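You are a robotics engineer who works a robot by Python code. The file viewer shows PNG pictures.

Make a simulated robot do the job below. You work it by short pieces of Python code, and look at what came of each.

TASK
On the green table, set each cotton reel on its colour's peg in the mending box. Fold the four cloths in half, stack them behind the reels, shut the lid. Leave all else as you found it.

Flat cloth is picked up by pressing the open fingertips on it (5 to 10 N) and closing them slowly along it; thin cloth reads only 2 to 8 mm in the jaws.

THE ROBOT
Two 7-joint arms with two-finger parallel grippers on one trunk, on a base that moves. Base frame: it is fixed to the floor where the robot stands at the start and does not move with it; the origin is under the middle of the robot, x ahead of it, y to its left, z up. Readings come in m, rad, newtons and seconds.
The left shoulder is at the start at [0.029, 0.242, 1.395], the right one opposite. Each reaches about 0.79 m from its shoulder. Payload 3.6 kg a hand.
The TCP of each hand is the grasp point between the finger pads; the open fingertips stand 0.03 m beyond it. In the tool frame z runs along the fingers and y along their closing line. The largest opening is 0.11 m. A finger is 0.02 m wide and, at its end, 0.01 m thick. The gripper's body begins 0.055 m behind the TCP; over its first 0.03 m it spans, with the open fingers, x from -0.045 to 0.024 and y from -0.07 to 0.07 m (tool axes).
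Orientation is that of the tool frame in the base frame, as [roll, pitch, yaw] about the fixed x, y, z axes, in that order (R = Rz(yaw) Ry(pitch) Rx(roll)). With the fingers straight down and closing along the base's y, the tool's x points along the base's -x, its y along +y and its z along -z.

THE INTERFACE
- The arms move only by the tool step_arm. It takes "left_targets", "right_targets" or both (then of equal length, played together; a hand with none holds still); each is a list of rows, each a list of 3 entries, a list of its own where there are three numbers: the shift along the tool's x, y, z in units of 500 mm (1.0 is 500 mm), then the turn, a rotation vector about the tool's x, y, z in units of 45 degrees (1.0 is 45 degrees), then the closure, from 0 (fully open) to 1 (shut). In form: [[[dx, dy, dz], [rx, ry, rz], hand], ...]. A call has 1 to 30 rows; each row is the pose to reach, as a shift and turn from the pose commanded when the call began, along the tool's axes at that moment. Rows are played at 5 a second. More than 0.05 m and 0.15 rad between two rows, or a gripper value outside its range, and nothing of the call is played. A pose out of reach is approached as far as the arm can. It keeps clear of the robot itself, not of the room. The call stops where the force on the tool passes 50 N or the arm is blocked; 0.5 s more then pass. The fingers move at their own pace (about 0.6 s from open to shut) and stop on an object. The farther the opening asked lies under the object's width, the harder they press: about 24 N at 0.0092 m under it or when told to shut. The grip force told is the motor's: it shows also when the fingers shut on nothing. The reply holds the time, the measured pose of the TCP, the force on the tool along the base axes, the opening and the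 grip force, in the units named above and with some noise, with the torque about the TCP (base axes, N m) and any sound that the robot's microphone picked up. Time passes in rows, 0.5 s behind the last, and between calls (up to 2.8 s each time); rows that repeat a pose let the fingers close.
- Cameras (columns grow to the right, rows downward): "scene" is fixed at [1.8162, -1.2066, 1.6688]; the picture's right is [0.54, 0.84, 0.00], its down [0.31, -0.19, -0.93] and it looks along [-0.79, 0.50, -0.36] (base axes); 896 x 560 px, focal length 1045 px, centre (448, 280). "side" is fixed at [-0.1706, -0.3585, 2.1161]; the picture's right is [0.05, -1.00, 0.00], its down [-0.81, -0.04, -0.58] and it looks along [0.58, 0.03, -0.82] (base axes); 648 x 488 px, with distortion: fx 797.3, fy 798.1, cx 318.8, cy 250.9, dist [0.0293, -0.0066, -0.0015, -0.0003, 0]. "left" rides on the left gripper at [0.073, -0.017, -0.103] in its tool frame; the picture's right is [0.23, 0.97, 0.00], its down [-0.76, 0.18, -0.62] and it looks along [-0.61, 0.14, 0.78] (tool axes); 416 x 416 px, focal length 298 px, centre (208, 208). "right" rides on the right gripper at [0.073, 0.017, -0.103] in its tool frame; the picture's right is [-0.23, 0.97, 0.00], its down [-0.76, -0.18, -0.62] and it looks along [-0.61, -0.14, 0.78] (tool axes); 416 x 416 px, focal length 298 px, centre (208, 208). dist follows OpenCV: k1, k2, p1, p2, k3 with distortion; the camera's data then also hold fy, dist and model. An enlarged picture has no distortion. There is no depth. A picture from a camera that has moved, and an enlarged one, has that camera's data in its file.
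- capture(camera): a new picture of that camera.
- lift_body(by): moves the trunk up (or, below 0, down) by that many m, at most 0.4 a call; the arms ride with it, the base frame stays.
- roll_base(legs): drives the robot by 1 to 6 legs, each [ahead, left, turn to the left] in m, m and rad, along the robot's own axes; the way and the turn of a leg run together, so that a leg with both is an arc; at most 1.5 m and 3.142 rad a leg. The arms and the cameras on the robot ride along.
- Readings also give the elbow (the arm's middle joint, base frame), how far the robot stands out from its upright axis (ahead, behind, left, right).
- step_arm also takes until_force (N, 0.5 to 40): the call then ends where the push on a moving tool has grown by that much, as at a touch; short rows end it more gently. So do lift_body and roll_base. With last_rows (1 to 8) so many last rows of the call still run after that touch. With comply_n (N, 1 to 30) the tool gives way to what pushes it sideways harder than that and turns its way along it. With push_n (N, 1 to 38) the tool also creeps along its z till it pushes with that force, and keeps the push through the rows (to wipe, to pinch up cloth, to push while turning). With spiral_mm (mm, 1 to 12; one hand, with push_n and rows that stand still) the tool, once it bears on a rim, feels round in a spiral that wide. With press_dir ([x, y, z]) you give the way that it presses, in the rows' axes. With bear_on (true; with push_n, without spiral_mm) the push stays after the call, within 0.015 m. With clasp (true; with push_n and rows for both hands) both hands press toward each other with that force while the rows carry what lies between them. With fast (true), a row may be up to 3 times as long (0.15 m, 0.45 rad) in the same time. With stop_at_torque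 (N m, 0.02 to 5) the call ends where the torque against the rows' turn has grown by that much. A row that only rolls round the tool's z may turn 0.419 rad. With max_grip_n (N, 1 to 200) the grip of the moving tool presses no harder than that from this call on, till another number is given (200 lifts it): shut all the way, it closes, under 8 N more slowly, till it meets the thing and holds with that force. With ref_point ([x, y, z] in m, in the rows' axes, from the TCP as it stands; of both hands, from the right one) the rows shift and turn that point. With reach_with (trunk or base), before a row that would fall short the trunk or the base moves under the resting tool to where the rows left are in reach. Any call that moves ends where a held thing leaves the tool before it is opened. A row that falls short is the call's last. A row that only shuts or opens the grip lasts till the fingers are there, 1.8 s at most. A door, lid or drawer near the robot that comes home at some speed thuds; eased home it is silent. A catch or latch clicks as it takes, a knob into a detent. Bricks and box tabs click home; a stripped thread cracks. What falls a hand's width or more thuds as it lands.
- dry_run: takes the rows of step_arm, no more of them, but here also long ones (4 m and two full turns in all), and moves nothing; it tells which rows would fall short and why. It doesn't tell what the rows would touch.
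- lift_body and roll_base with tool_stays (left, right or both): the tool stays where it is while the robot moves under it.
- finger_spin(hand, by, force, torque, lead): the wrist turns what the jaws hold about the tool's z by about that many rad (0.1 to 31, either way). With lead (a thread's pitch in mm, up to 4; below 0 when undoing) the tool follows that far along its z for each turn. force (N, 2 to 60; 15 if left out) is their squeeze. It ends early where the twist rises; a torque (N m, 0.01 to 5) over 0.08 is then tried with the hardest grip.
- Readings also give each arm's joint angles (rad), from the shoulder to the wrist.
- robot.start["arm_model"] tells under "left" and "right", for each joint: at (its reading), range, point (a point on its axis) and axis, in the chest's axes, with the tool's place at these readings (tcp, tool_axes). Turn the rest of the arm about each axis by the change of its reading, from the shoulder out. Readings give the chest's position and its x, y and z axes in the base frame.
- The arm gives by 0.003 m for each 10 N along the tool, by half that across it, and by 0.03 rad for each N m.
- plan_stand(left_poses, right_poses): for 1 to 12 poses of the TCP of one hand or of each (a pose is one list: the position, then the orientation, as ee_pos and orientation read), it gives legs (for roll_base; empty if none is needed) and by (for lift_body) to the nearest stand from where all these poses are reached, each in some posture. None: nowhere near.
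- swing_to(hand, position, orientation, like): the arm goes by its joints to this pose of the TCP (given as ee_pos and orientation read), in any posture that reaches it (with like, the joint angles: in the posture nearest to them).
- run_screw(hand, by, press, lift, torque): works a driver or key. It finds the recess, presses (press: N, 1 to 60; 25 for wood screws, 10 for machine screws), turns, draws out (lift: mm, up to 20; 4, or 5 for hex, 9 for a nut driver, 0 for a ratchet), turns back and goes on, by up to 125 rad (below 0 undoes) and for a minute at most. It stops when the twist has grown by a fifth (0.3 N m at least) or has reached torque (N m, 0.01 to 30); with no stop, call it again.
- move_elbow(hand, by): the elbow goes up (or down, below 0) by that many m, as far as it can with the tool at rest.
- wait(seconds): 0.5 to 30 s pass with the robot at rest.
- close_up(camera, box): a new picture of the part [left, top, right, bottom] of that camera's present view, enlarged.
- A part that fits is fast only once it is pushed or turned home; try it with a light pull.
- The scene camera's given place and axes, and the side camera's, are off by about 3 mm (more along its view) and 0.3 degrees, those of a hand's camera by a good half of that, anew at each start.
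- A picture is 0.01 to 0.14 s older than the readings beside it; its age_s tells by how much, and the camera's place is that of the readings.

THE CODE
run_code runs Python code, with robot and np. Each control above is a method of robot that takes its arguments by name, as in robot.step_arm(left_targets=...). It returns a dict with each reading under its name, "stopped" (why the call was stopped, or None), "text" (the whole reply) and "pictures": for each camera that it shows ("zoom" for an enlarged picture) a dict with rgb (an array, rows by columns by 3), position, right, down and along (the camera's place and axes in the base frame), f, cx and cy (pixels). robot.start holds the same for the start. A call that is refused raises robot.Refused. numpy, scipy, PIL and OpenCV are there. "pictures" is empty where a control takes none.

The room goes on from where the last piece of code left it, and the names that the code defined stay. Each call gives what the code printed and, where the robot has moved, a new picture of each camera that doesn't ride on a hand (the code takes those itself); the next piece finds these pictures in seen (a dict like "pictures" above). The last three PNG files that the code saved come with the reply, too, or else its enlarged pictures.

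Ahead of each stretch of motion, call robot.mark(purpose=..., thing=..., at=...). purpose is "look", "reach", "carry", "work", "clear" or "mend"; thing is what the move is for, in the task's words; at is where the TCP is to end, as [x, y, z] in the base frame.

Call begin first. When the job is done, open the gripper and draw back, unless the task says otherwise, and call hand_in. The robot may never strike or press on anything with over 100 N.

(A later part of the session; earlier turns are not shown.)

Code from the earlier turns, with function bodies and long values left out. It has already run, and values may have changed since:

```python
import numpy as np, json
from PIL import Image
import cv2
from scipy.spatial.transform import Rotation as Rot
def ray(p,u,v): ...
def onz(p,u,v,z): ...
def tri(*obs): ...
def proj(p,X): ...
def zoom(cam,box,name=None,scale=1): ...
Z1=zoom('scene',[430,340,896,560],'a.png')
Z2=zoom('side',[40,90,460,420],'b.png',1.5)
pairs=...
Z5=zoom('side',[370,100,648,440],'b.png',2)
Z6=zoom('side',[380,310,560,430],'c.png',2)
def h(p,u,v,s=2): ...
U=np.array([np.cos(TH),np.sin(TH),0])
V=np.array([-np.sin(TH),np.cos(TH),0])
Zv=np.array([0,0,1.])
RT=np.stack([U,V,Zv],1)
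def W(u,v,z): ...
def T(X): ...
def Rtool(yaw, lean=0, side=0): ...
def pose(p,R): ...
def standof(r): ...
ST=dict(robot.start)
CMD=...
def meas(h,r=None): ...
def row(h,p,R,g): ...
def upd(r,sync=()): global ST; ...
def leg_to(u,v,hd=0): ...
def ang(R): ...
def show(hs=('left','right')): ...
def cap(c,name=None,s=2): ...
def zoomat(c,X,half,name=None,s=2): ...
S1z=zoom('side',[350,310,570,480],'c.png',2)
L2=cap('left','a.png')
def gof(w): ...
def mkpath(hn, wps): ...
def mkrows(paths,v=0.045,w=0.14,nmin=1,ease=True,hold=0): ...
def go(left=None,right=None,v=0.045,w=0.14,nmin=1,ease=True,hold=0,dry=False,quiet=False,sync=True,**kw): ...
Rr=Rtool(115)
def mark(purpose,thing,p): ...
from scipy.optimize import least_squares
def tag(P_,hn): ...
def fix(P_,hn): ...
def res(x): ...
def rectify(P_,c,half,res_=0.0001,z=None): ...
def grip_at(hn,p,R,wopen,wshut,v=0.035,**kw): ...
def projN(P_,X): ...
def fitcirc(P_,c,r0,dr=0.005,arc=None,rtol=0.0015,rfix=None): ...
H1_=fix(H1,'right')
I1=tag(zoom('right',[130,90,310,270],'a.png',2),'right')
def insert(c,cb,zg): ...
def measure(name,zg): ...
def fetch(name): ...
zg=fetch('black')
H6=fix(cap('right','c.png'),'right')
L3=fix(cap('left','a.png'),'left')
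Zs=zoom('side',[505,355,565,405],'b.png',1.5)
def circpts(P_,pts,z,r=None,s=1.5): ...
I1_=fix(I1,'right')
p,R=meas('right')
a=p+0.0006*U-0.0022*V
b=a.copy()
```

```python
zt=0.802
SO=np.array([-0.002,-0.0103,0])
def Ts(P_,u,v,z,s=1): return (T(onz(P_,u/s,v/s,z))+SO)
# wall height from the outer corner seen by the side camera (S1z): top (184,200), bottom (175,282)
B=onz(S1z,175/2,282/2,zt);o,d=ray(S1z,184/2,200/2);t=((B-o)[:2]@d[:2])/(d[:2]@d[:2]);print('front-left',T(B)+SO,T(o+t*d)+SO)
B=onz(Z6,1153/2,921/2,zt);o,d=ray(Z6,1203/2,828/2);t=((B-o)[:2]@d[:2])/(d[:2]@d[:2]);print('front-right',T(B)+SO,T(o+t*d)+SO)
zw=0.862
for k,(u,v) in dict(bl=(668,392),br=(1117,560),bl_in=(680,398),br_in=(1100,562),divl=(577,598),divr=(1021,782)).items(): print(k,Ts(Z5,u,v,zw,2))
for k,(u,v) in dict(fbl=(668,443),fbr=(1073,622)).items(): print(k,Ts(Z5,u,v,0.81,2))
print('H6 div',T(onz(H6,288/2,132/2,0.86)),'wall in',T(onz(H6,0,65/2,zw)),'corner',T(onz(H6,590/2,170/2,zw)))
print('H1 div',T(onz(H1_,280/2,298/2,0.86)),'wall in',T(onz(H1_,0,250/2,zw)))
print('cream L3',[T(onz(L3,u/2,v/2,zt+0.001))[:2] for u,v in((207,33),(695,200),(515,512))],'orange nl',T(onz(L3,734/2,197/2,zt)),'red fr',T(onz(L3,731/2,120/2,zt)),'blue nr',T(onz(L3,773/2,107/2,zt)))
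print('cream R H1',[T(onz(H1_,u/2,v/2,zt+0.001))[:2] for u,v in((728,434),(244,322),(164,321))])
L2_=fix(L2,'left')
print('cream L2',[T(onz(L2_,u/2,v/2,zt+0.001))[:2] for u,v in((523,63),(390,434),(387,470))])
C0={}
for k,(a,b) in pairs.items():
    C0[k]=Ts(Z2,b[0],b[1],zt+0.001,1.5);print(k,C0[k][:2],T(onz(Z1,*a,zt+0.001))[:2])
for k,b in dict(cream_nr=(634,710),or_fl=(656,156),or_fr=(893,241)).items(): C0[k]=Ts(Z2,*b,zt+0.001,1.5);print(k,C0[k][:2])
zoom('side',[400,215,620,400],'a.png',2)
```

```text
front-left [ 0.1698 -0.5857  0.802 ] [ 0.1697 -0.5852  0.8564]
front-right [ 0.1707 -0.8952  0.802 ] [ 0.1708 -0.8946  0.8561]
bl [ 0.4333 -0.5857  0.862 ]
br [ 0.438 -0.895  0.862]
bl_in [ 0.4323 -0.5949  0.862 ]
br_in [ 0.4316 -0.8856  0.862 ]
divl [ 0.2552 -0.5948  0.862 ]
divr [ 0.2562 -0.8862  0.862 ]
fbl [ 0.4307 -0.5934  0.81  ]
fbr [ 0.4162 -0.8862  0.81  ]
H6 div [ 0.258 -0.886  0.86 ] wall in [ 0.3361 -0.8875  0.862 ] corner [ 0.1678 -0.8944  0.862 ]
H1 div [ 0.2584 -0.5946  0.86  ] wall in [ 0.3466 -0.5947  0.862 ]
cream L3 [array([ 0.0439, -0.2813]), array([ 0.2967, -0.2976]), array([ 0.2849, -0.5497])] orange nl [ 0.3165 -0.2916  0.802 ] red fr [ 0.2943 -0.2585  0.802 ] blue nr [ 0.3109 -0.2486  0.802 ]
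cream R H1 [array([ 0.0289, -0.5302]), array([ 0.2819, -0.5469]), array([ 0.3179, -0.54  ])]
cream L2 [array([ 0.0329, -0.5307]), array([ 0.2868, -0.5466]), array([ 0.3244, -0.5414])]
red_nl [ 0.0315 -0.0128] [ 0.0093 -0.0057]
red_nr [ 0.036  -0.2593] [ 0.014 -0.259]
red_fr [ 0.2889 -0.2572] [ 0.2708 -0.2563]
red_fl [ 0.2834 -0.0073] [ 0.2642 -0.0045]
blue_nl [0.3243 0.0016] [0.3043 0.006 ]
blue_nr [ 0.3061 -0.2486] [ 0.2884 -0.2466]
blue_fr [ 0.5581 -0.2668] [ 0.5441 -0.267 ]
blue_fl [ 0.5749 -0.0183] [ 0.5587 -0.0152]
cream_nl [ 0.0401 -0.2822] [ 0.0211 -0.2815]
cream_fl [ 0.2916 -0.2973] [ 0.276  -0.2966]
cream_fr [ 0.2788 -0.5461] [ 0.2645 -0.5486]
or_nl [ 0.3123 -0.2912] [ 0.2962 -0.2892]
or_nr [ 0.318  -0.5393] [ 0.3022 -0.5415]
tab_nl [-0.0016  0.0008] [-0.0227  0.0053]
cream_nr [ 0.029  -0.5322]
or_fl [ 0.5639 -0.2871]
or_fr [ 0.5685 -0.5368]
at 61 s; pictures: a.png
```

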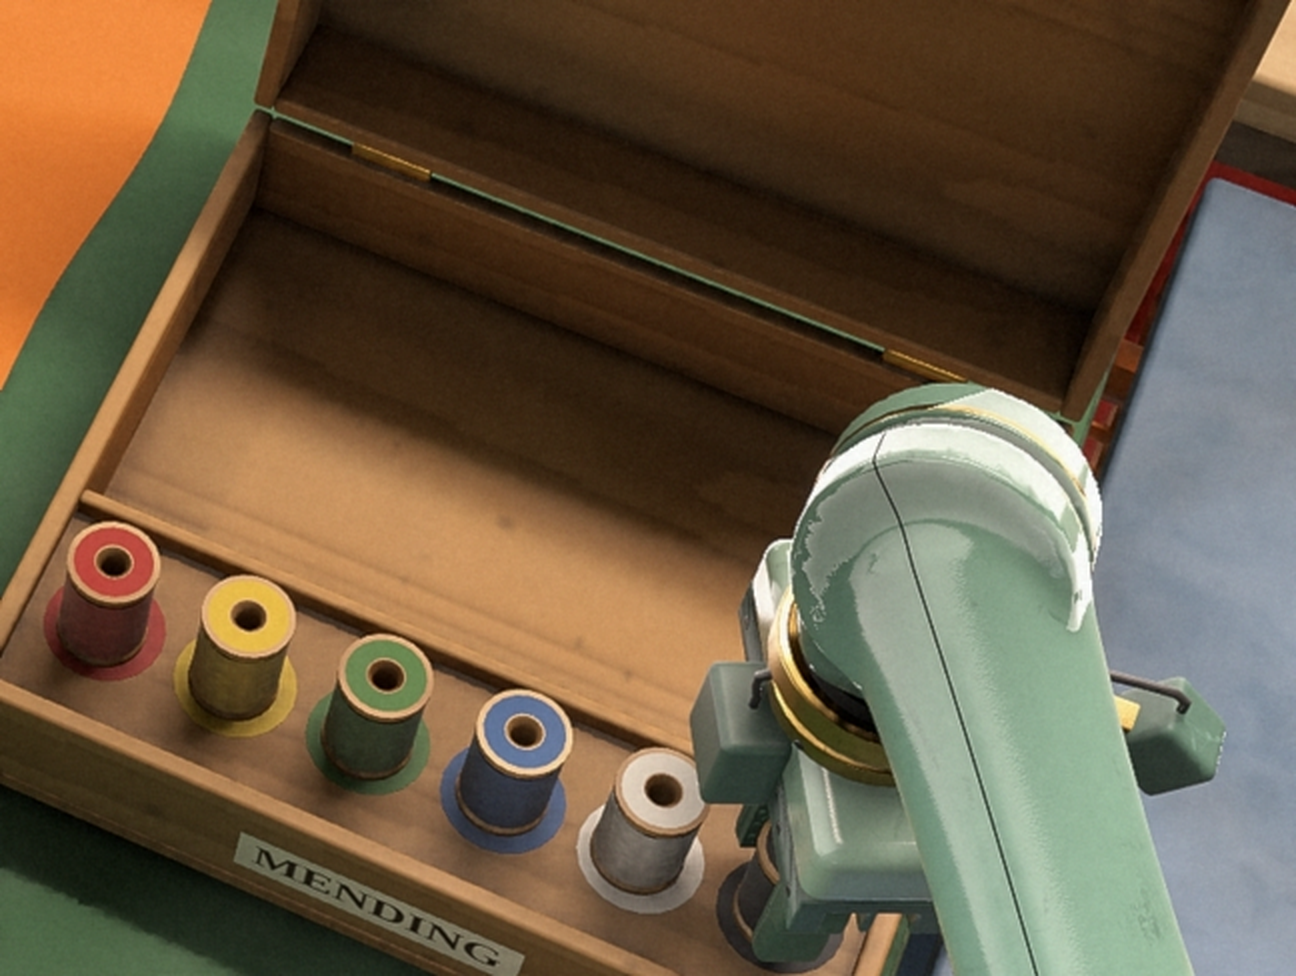

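```python
robot_xyh=ST['robot x, y, heading']
for vc in (-0.13,-0.41,-0.74):
  for u in (0.36,0.39,0.42,0.45,0.48):
    z=0.835 if vc>-0.6 else 0.96
    r=robot.plan_stand(left_poses=[pose(W(u,vc+0.09,z),Rtool(-90,0,-15))],right_poses=[pose(W(u,vc-0.09,z),Rtool(90,0,15))])
    print(vc,u,standof(r))
# belly label from two robot places
Sc=robot.start['pictures']['scene']
def chestpt(pos,ax,x): return np.array(pos)+np.array(ax).T@x
v1=(robot.start['chest position'],robot.start['chest axes'],(503,156))
v2=([0.1169,-0.2503,1.3953],[[0.9147,-0.4035,-0.025],[0.4036,0.9149,-0.0006],[0.0231,-0.0096,0.9997]],(397,190))
q=least_squares(lambda x:np.concatenate([proj(Sc,chestpt(p,a,np.array([x[0],0,x[1]])))-uv for p,a,uv in(v1,v2)]),[0.14,-0.3]);print(q.x,q.fun)
Zl=zoom('side',[175,165,275,275],'a.png',1.5);Zl2=zoom('scene',[545,170,655,330],'b.png',1.2)
p,R=meas('left')
for nm,Z_,s,f in(('side',Zl,1.5,'a.png'),('scene',Zl2,1.2,'b.png')):
    im=np.array(Image.open(f)).copy()
    for x in(-0.024,0.024):
        for y in(-0.07,0.07):
            for z in(-0.055,-0.085):
                a=proj(Z_,p+R@np.array([x,y,z]))*s;cv2.circle(im,(int(a[0]),int(a[1])),3,(255,0,0),-1)
    for y in(-0.03,0.03):
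        a=proj(Z_,p+R@np.array([0,y,0.03]))*s;cv2.circle(im,(int(a[0]),int(a[1])),3,(255,255,0),-1)
    Image.fromarray(im).save(f)
```

```text
-0.13 0.36 (array([-0.28 , -0.126]), np.float64(0.0), -0.2)
-0.13 0.39 (array([0.094, 0.324]), np.float64(-30.0), -0.1)
-0.13 0.42 (array([0.169, 0.325]), np.float64(-30.0), -0.1)
-0.13 0.45 (array([0.169, 0.325]), np.float64(-30.0), -0.1)
-0.13 0.48 (array([0.244, 0.325]), np.float64(-30.0), -0.1)
-0.41 0.36 (array([-0.28 , -0.426]), np.float64(0.0), -0.2)
-0.41 0.39 (array([-0.28 , -0.576]), np.float64(0.0), -0.3)
-0.41 0.42 (array([-0.28 , -0.426]), np.float64(0.0), -0.2)
-0.41 0.45 None
-0.41 0.48 None
-0.74 0.36 (array([-0.28 , -0.726]), np.float64(0.0), -0.2)
-0.74 0.39 (array([-0.28 , -0.726]), np.float64(0.0), -0.2)
-0.74 0.42 None
-0.74 0.45 None
-0.74 0.48 None
[ 0.1168 -0.2624] [-0.7496  0.3478  3.9974 -0.3936]
at 61 s; pictures: scene, side, a.png, b.png
```

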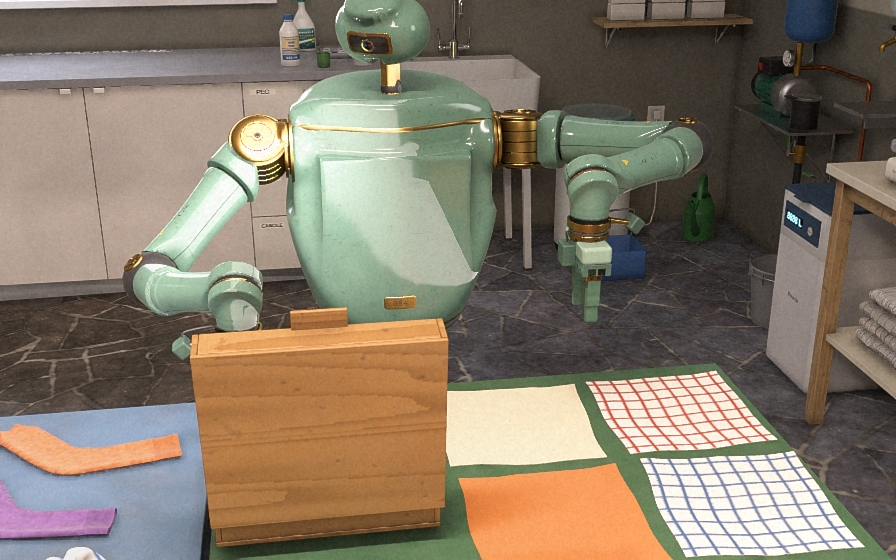

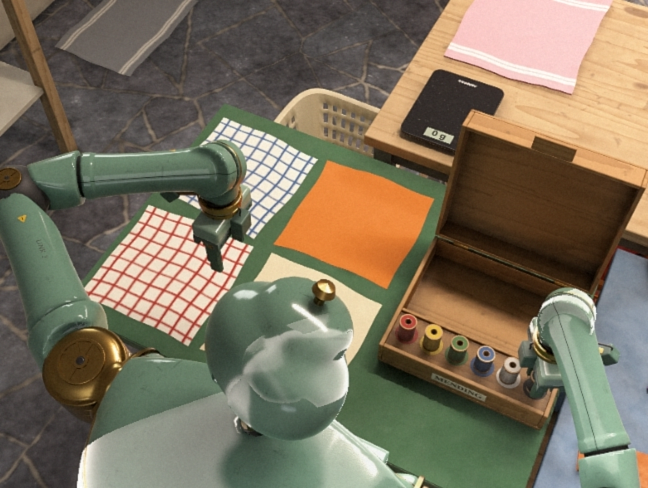

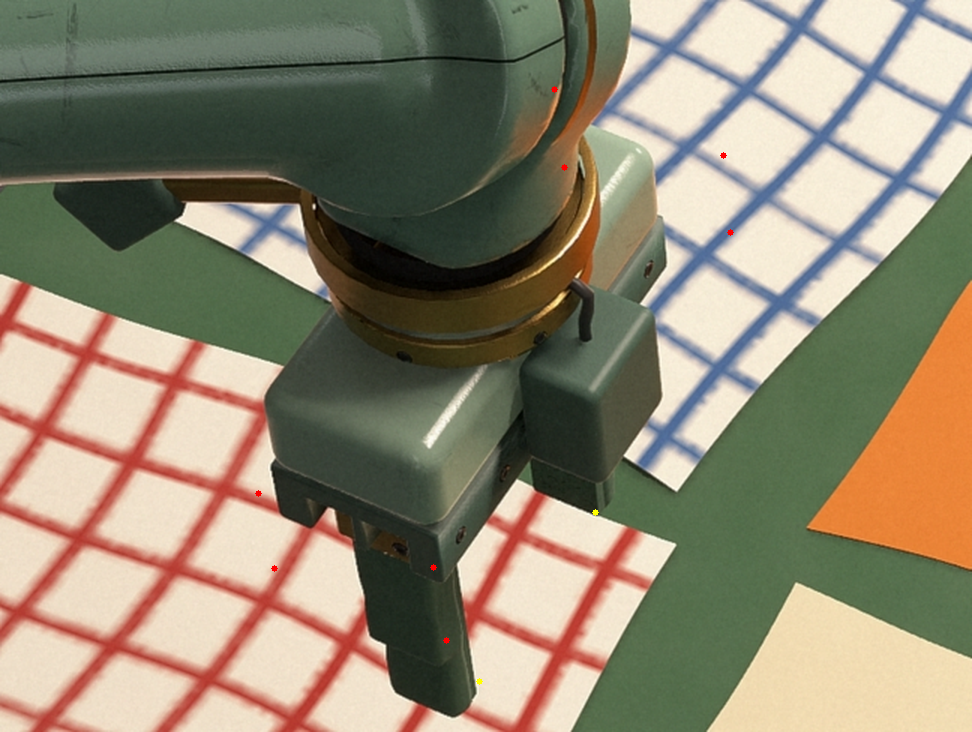

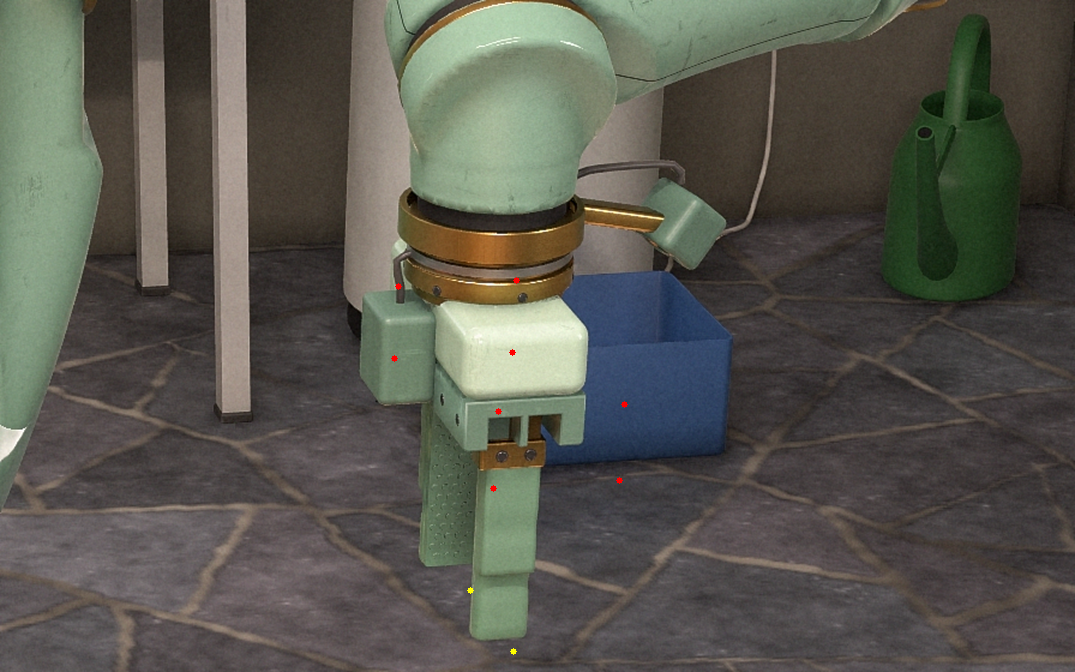

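```python
def pinchposes(c,yaw,half,dl=(0.004,0),z=(0.840,0.838),side=(0,0)):
    e=np.array([-np.sin(np.radians(yaw)),np.cos(np.radians(yaw))])
    a=np.array(c)+half*e+np.array(dl);b=np.array(c)-half*e
    out=[]
    for q,y0,s,zz in((a,-90,-side[0],z[0]),(b,90,side[1],z[1])):
        R=RT@Rot.from_euler('z',yaw,degrees=True).as_matrix()@RT.T@Rtool(y0,0,s)
        out.append((W(q[0],q[1],zz-0.03)-0.03*R[:,2],R))
    return out
(pl,Rl_),(pr,Rr_)=pinchposes((0.1606,-0.4143),-2.7,0.085)
t0=T(CMD['right']['p']);g5=gof(0.05)
CMD['right']['g']=gof(0.047)
wr=[(W(t0[0],t0[1],0.93),Rr,gof(0.047),0.08),(W(0.205,-0.82,0.958),Rr,g5,0.2),(W(0.165,-0.58,0.95),Rr_,g5,0.68),(pr+0.06*Zv,Rr_,g5,0.86),(pr,Rr_,g5,1.0)]
wl=[(CMD['left']['p']-0.002*Zv,None,None,0.3),(pl+0.07*Zv,Rl_,g5,0.8),(pl,Rl_,g5,1.0)]
paths={'left':mkpath('left',wl),'right':mkpath('right',wr)}
rows=mkrows(paths,v=0.04)
for hn in paths: rows[hn+'_targets'].insert(0,row(hn,CMD[hn]['p'],CMD[hn]['R'],CMD[hn]['g']))
print(robot.dry_run(**rows)['text'],len(rows['left_targets']))
mark('reach','cream cloth',pr)
upd(robot.step_arm(**rows),('left','right'))
for hn in paths: CMD[hn]['g']=g5
show()
Lc=fix(cap('left','a.png'),'left');Rc=fix(cap('right','b.png'),'right')
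zoom('side',[380,290,570,430],'c.png',1.5)
```

```text
every row is in reach 15
t 64.3 stopped None base [-0.2801 -0.5757] 0.04 chest [-0.2297 -0.5736  1.1948]
left [ 0.168  -0.3298  0.8399] (array([-0.001,  0.003, -1.   ]), -92.7) open 0.0493 gf 0.0 F [-0.0804  0.1831  0.1   ] elb [ 0.0025 -0.1124  1.125 ] q [1.422, 0.873, -1.723, 1.838, 1.721, -1.508, -0.152]
right [ 0.1561 -0.4994  0.8393] (array([-0.008,  0.005, -1.   ]), 87.3) open 0.0502 gf 0.1 F [ 0.3551 -0.0625  0.1   ] elb [ 0.0453 -0.7675  1.0179] q [1.087, -0.066, -1.292, 1.314, 1.588, -2.059, 0.422]
at 64 s; pictures: scene, side, a.png, b.png, c.png
```

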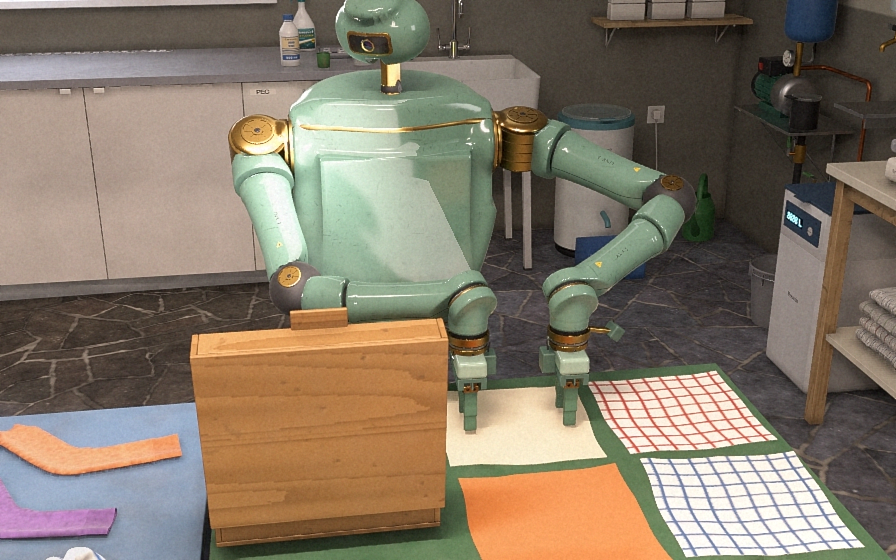

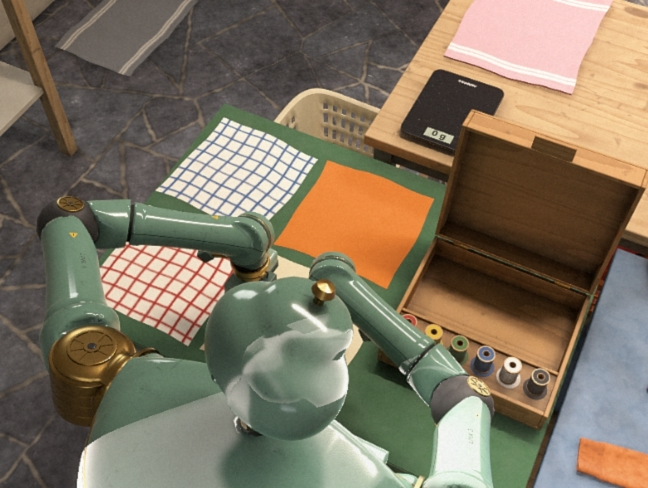

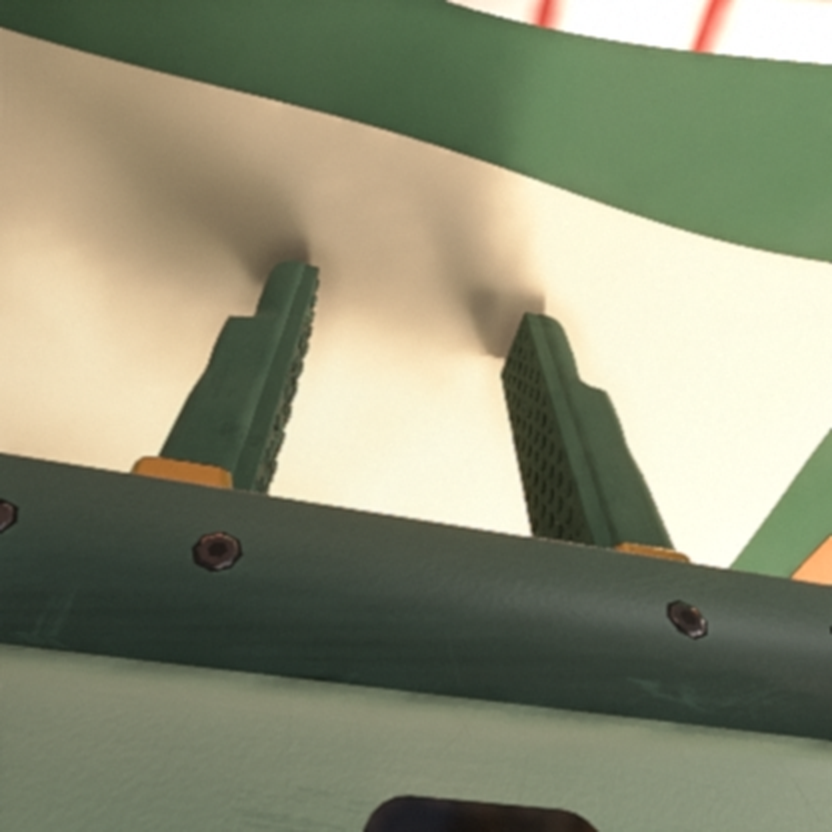

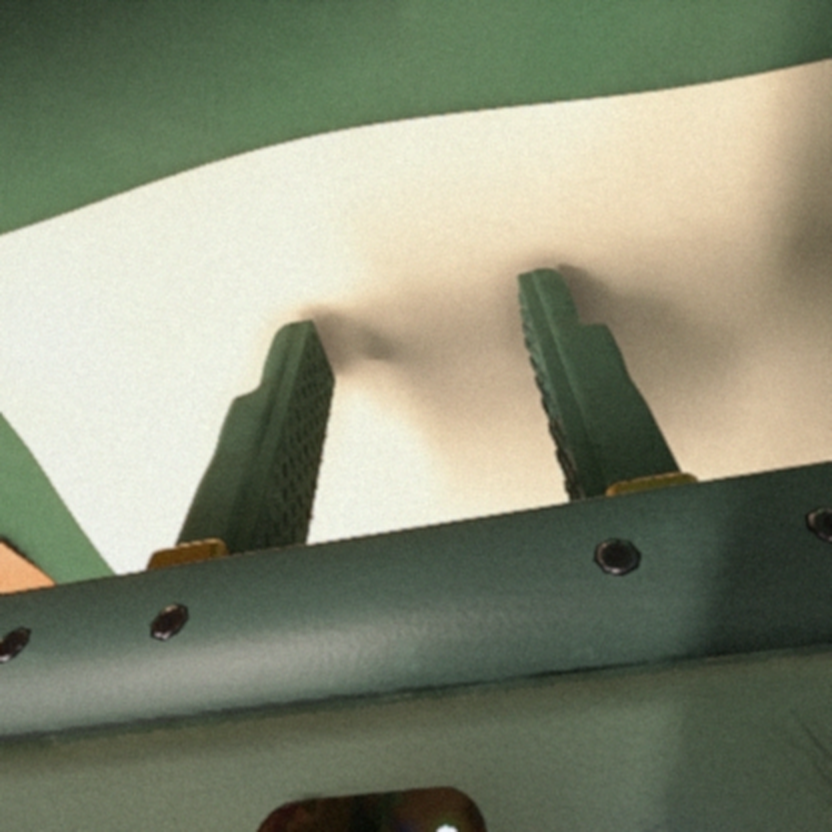

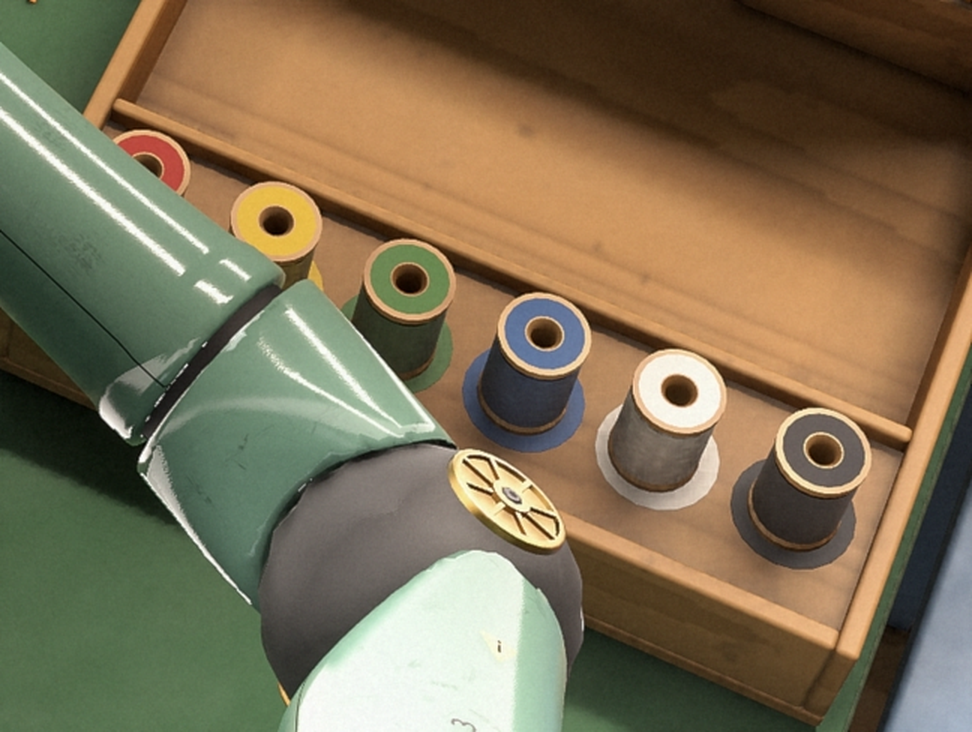

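```python
def pinch(w0=0.05,nstill=4,nclose=7,push=7,targets=None):
    rows={}
    for hn in('left','right'):
        p,R=(CMD[hn]['p'],CMD[hn]['R']) if targets is None else targets[hn]
        ws=[w0]*nstill+list(np.linspace(w0,0,nclose+1)[1:])+[0]
        rows[hn+'_targets']=[row(hn,p,R,gof(w)) for w in ws]
    r=robot.step_arm(**rows,push_n=push);upd(r,('left','right'))
    for hn in('left','right'): CMD[hn]['g']=1.0
    print([l for l in r['text'].split('\n') if not l.startswith(('clock','left_','right_','trunk travel','robot x','stands out','chest '))]);show()
mark('work','cream cloth',pr-0.005*Zv)
pinch(nstill=5,targets={'left':(CMD['left']['p'],Rl_),'right':(CMD['right']['p'],Rr_)})
cap('left','a.png');cap('right','b.png');zoom('scene',[430,340,640,490],'c.png',1.3)
```

```text
["left joints allow a turn about the tool's z of: [2.793, -3.142]", "right joints allow a turn about the tool's z of: [2.618, -3.316]"]
t 72.3 stopped None base [-0.2801 -0.5757] 0.04 chest [-0.2306 -0.5738  1.1948]
left [ 0.1695 -0.3296  0.8338] (array([ 0.004,  0.002, -1.   ]), -92.7) open 0.002 gf 11.4 F [1.1904 0.5225 6.7   ] elb [ 0.0028 -0.1132  1.1208] q [1.407, 0.866, -1.721, 1.82, 1.702, -1.492, -0.166]
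right [ 0.1547 -0.4989  0.8325] (array([ 0.006,  0.003, -1.   ]), 87.3) open 0.0 gf 10.5 F [-1.7129  0.6678  6.9   ] elb [ 0.0426 -0.7666  1.0151] q [1.075, -0.068, -1.302, 1.309, 1.553, -2.037, 0.412]
at 72 s; pictures: scene, side, a.png, b.png, c.png
```

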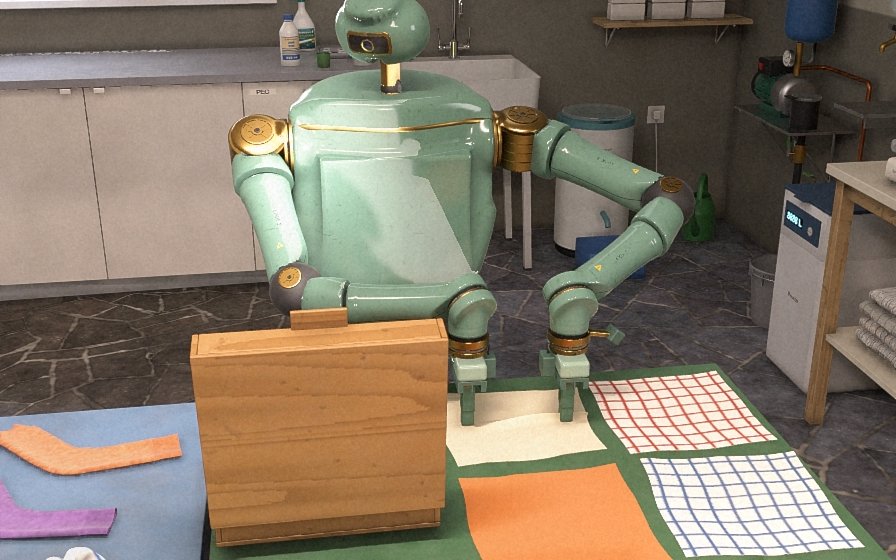

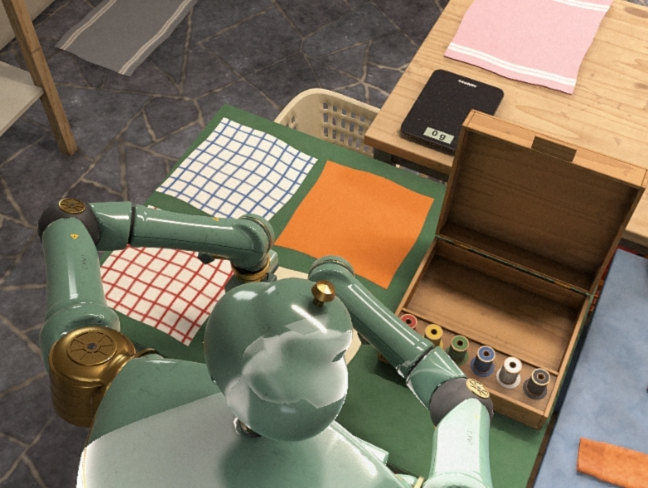

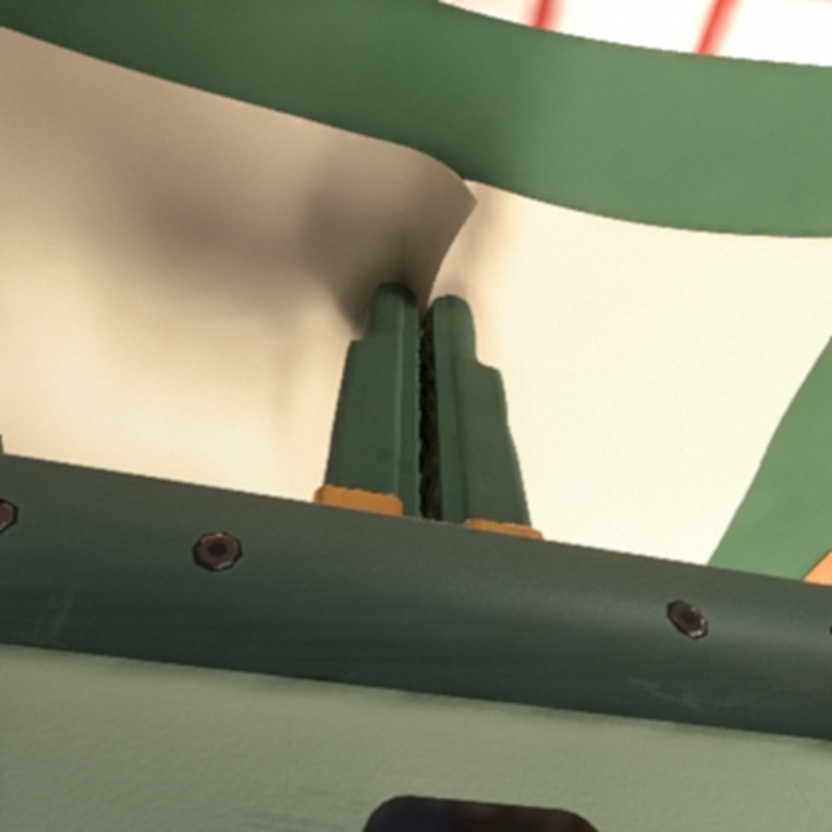

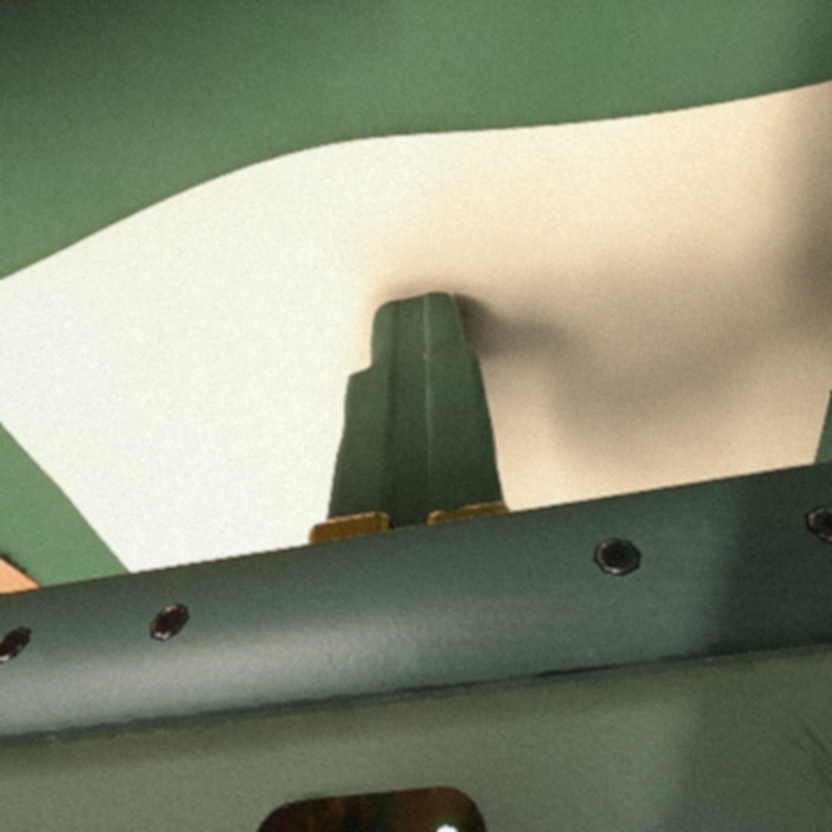

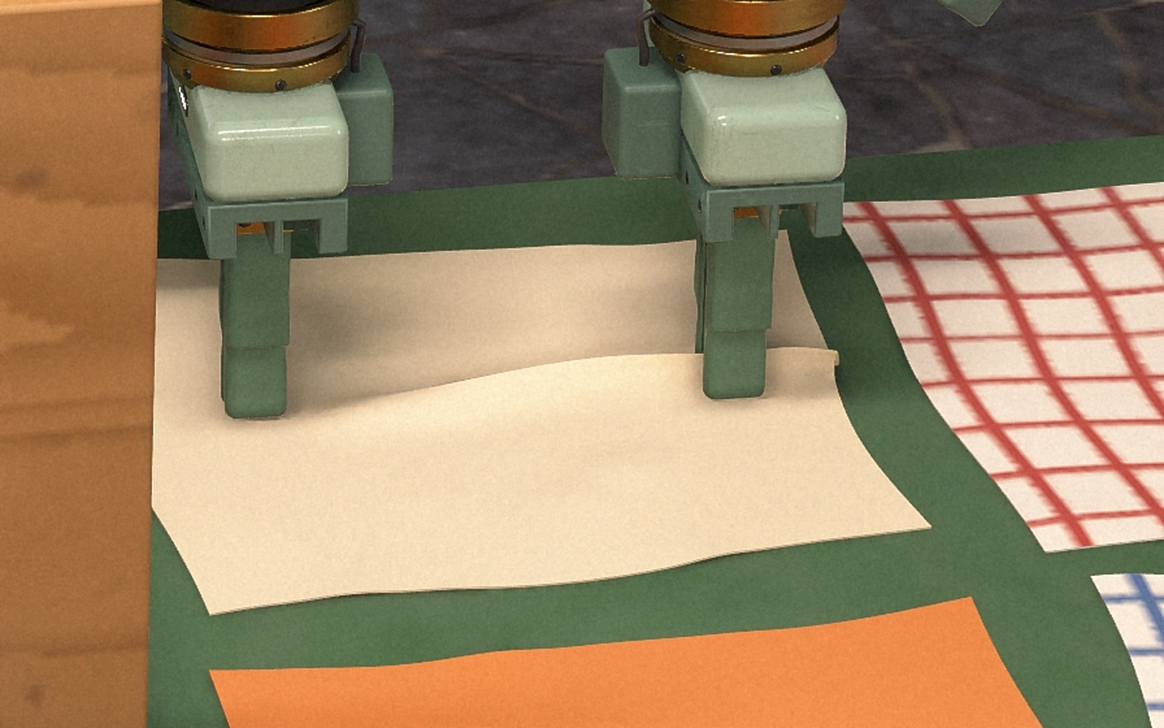

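```python
Zq=zoom('scene',[430,340,640,490])
# scene-camera offset at the table from the untouched cream corners
dS=np.mean([np.array(C0[k][:2])-T(onz(Z1,*pairs[k][0],zt+0.001))[:2] for k in('cream_nl','cream_fl','cream_fr','or_nl','or_nr')],0);print(dS)
def Tsc(P_,u,v,s=1,z=None): return T(onz(P_,u/s,v/s,zt+0.001 if z is None else z))[:2]+dS
for k,uv in dict(fr=(210,614),fl=(931,527),nl=(787,230),near_mid=(400,256),near_r=(160,259),far_r=(300,598),Rtip=(257,416),Ltip=(735,397)).items(): print(k,Tsc(Zq,*uv,1.3))
zoom('left',[150,50,290,190],'a.png',2)
```

```text
[0.0162 0.0002]
fr [ 0.2845 -0.5355]
fl [ 0.2667 -0.2896]
nl [ 0.0502 -0.28  ]
near_mid [ 0.0489 -0.4265]
near_r [ 0.038  -0.5142]
far_r [ 0.2792 -0.5051]
Rtip [ 0.159  -0.4987]
Ltip [ 0.1708 -0.3315]
at 72 s; pictures: a.png
```

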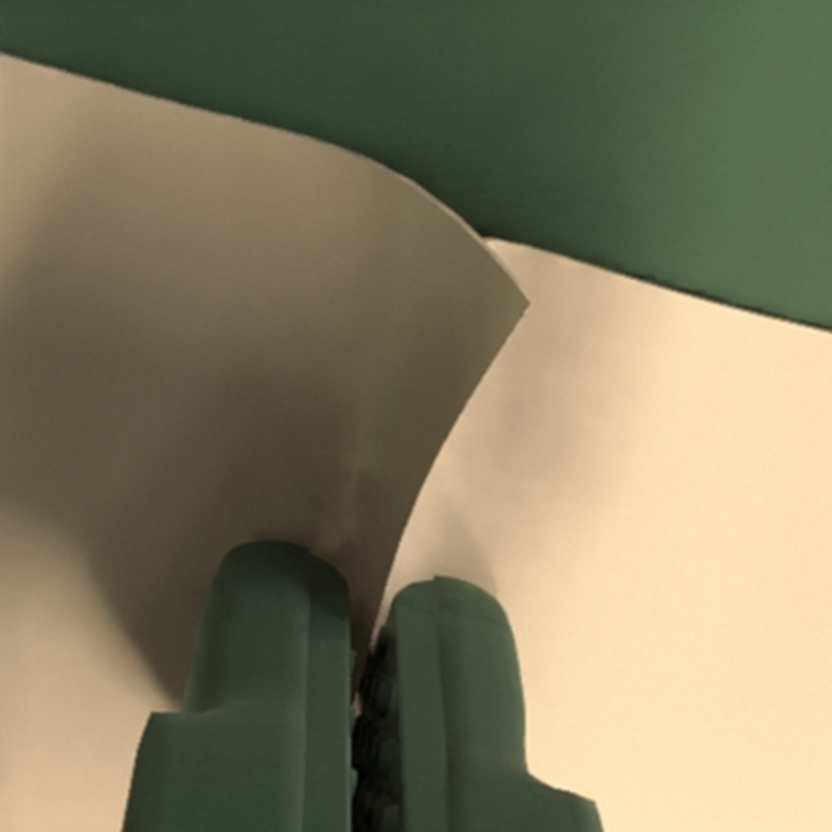

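```python
mark('mend','cream cloth',W(0.161,-0.4985,0.833))
p0=CMD['right']['p'].copy();p1=W(0.161,-0.4985,0.841);p2=W(0.161,-0.4985,0.835);g6=gof(0.06)
rows=[row('right',p0+0.009*Zv,Rr_,1.0),row('right',p1+0.002*Zv,Rr_,g6),row('right',p2,Rr_,g6)]
upd(robot.step_arm(right_targets=rows),('right',));CMD['right']['g']=g6;show(('right',))
cap('right','a.png')
def pinch(hs=('left','right'),w0=0.05,nstill=3,nclose=7,push=8,Rs=None):
    rows={}
    for hn in hs:
        p,R=CMD[hn]['p'],(CMD[hn]['R'] if Rs is None else Rs[hn])
        ws=[w0]*nstill+list(np.linspace(w0,0,nclose+1)[1:])+[0]
        rows[hn+'_targets']=[row(hn,p,R,gof(w)) for w in ws]
    r=robot.step_arm(**rows,push_n=push);upd(r,hs)
    for hn in hs: CMD[hn]['g']=1.0
    print([l for l in r['text'].split('\n') if not l.startswith(('clock','left_','right_','trunk travel','robot x','stands out','chest '))]);show()
pinch(('right',),0.06,4,8,8,{'right':Rr_})
cap('right','b.png');Zq=zoom('scene',[430,340,640,490],'c.png',1.3)
```

```text
t 73.3 stopped None base [-0.2801 -0.5757] 0.04 chest [-0.23   -0.5739  1.1948]
right [ 0.162  -0.4996  0.8327] (array([-0.007, -0.002, -1.   ]), 87.3) open 0.06 gf 0.2 F [-0.0849 -0.8017  3.    ] elb [ 0.0446 -0.7634  1.0179] q [1.086, -0.08, -1.292, 1.267, 1.562, -2.033, 0.382]
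["right joints allow a turn about the tool's z of: [2.618, -3.316]"]
t 77.5 stopped None base [-0.2801 -0.5757] 0.04 chest [-0.2305 -0.5737  1.1948]
left [ 0.1694 -0.3297  0.8338] (array([ 0.004,  0.002, -1.   ]), -92.7) open 0.002 gf 11.8 F [1.0072 0.4421 7.1   ] elb [ 0.0028 -0.1132  1.1208] q [1.407, 0.866, -1.721, 1.82, 1.702, -1.492, -0.166]
right [ 0.1606 -0.4985  0.8327] (array([ 0.006,  0.002, -1.   ]), 87.7) open 0.0081 gf 16.7 F [-2.0501  0.1922  7.8   ] elb [ 0.0436 -0.7639  1.0169] q [1.082, -0.079, -1.297, 1.279, 1.55, -2.028, 0.382]
at 78 s; pictures: scene, side, a.png, b.png, c.png
```

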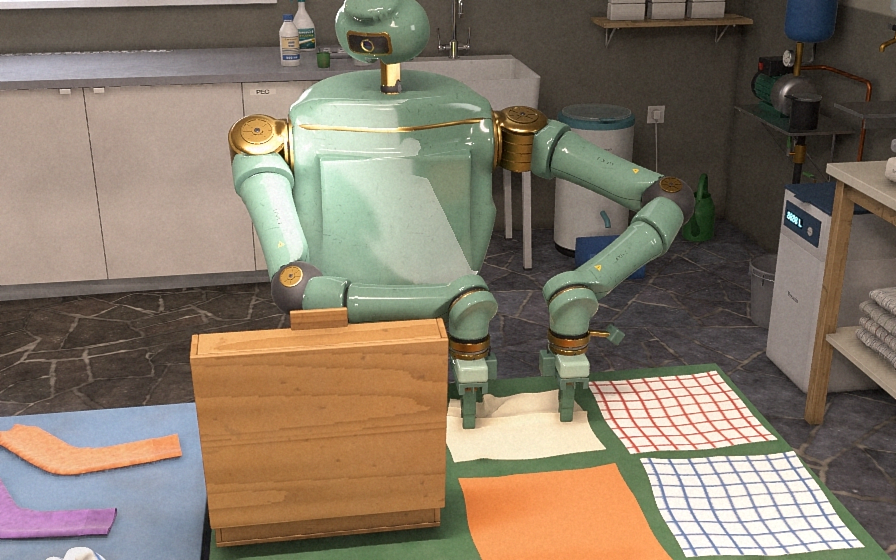

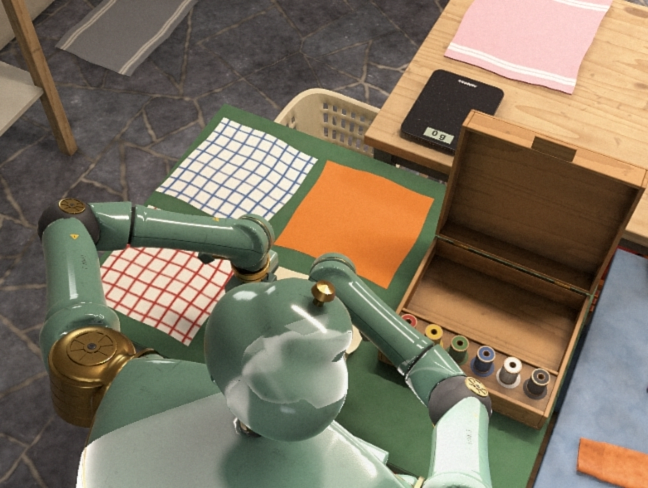

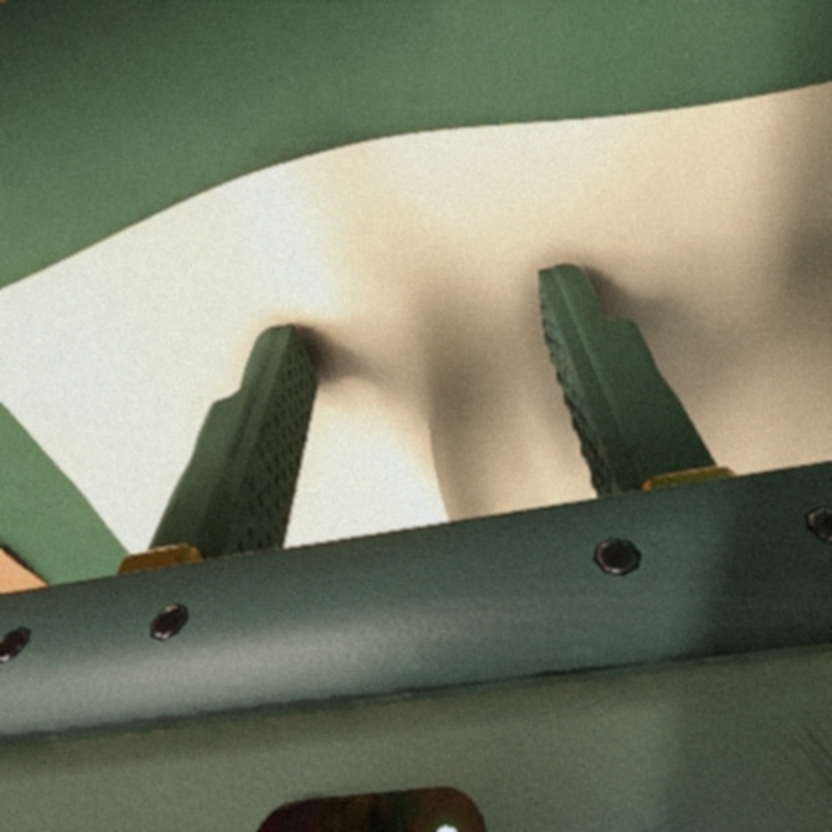

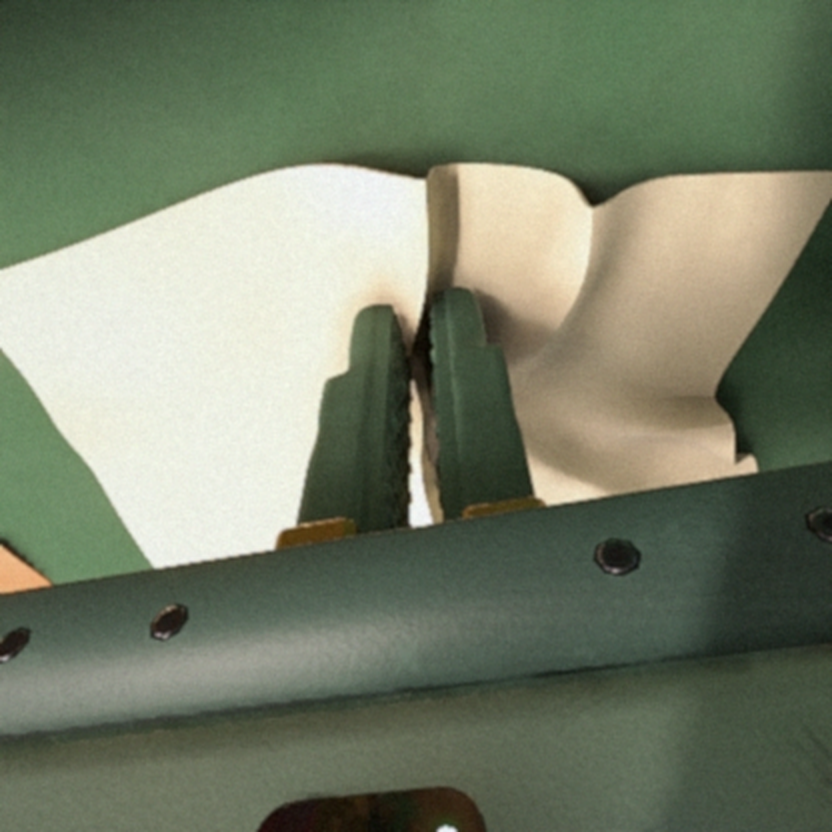

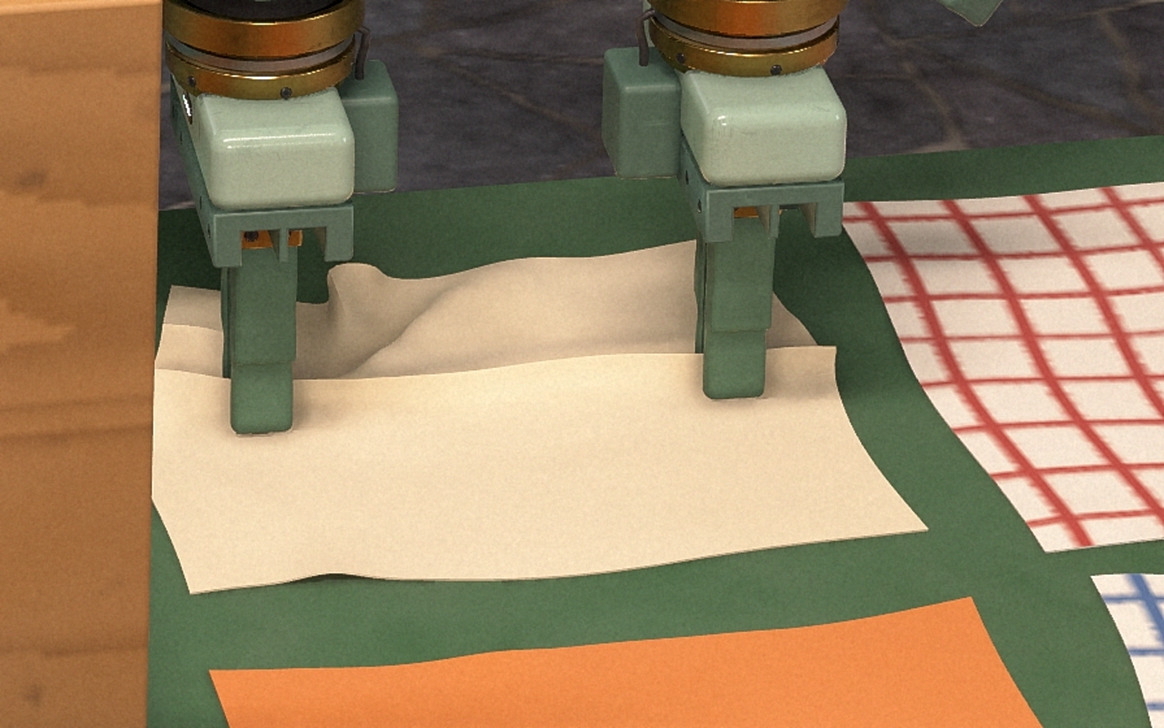

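```python
mark('work','cream cloth',W(0.18,-0.4985,1.0))
RL0,RR0=Rtool(-90),Rtool(90)
go(left=[(CMD['left']['p']+0.08*Zv,None,1.0),(W(0.184,-0.329,1.001),RL0,1.0)],right=[(CMD['right']['p']+0.08*Zv,None,1.0),(W(0.18,-0.499,1.0),RR0,1.0)],v=0.022)
cap('left','a.png');cap('right','b.png');Zq=zoom('scene',[430,270,640,470],'c.png',1.3)
```

```text
9 rows ["left joints allow a turn about the tool's z of: [3.491, -3.316]", "right joints allow a turn about the tool's z of: [3.142, -3.84]"]
t 79.8 stopped None base [-0.2801 -0.5757] 0.04 chest [-0.2293 -0.5734  1.1948]
left [ 0.184  -0.3279  0.998 ] (array([-0.006, -0.009, -1.   ]), -90.1) open 0.002 gf 11.3 F [-0.1408 -1.9184 -0.3   ] elb [ 0.0021 -0.1018  1.2019] q [1.772, 0.92, -1.658, 1.913, 2.178, -1.834, -0.003]
right [ 0.1822 -0.4983  0.9962] (array([ 0.004, -0.004, -1.   ]), 89.7) open 0.0023 gf 3.2 F [ 0.3351  2.2221 -0.4   ] elb [ 0.0903 -0.7654  1.1229] q [1.456, -0.073, -1.257, 1.354, 2.084, -2.313, 0.625]
at 82 s; pictures: scene, side, a.png, b.png, c.png
```

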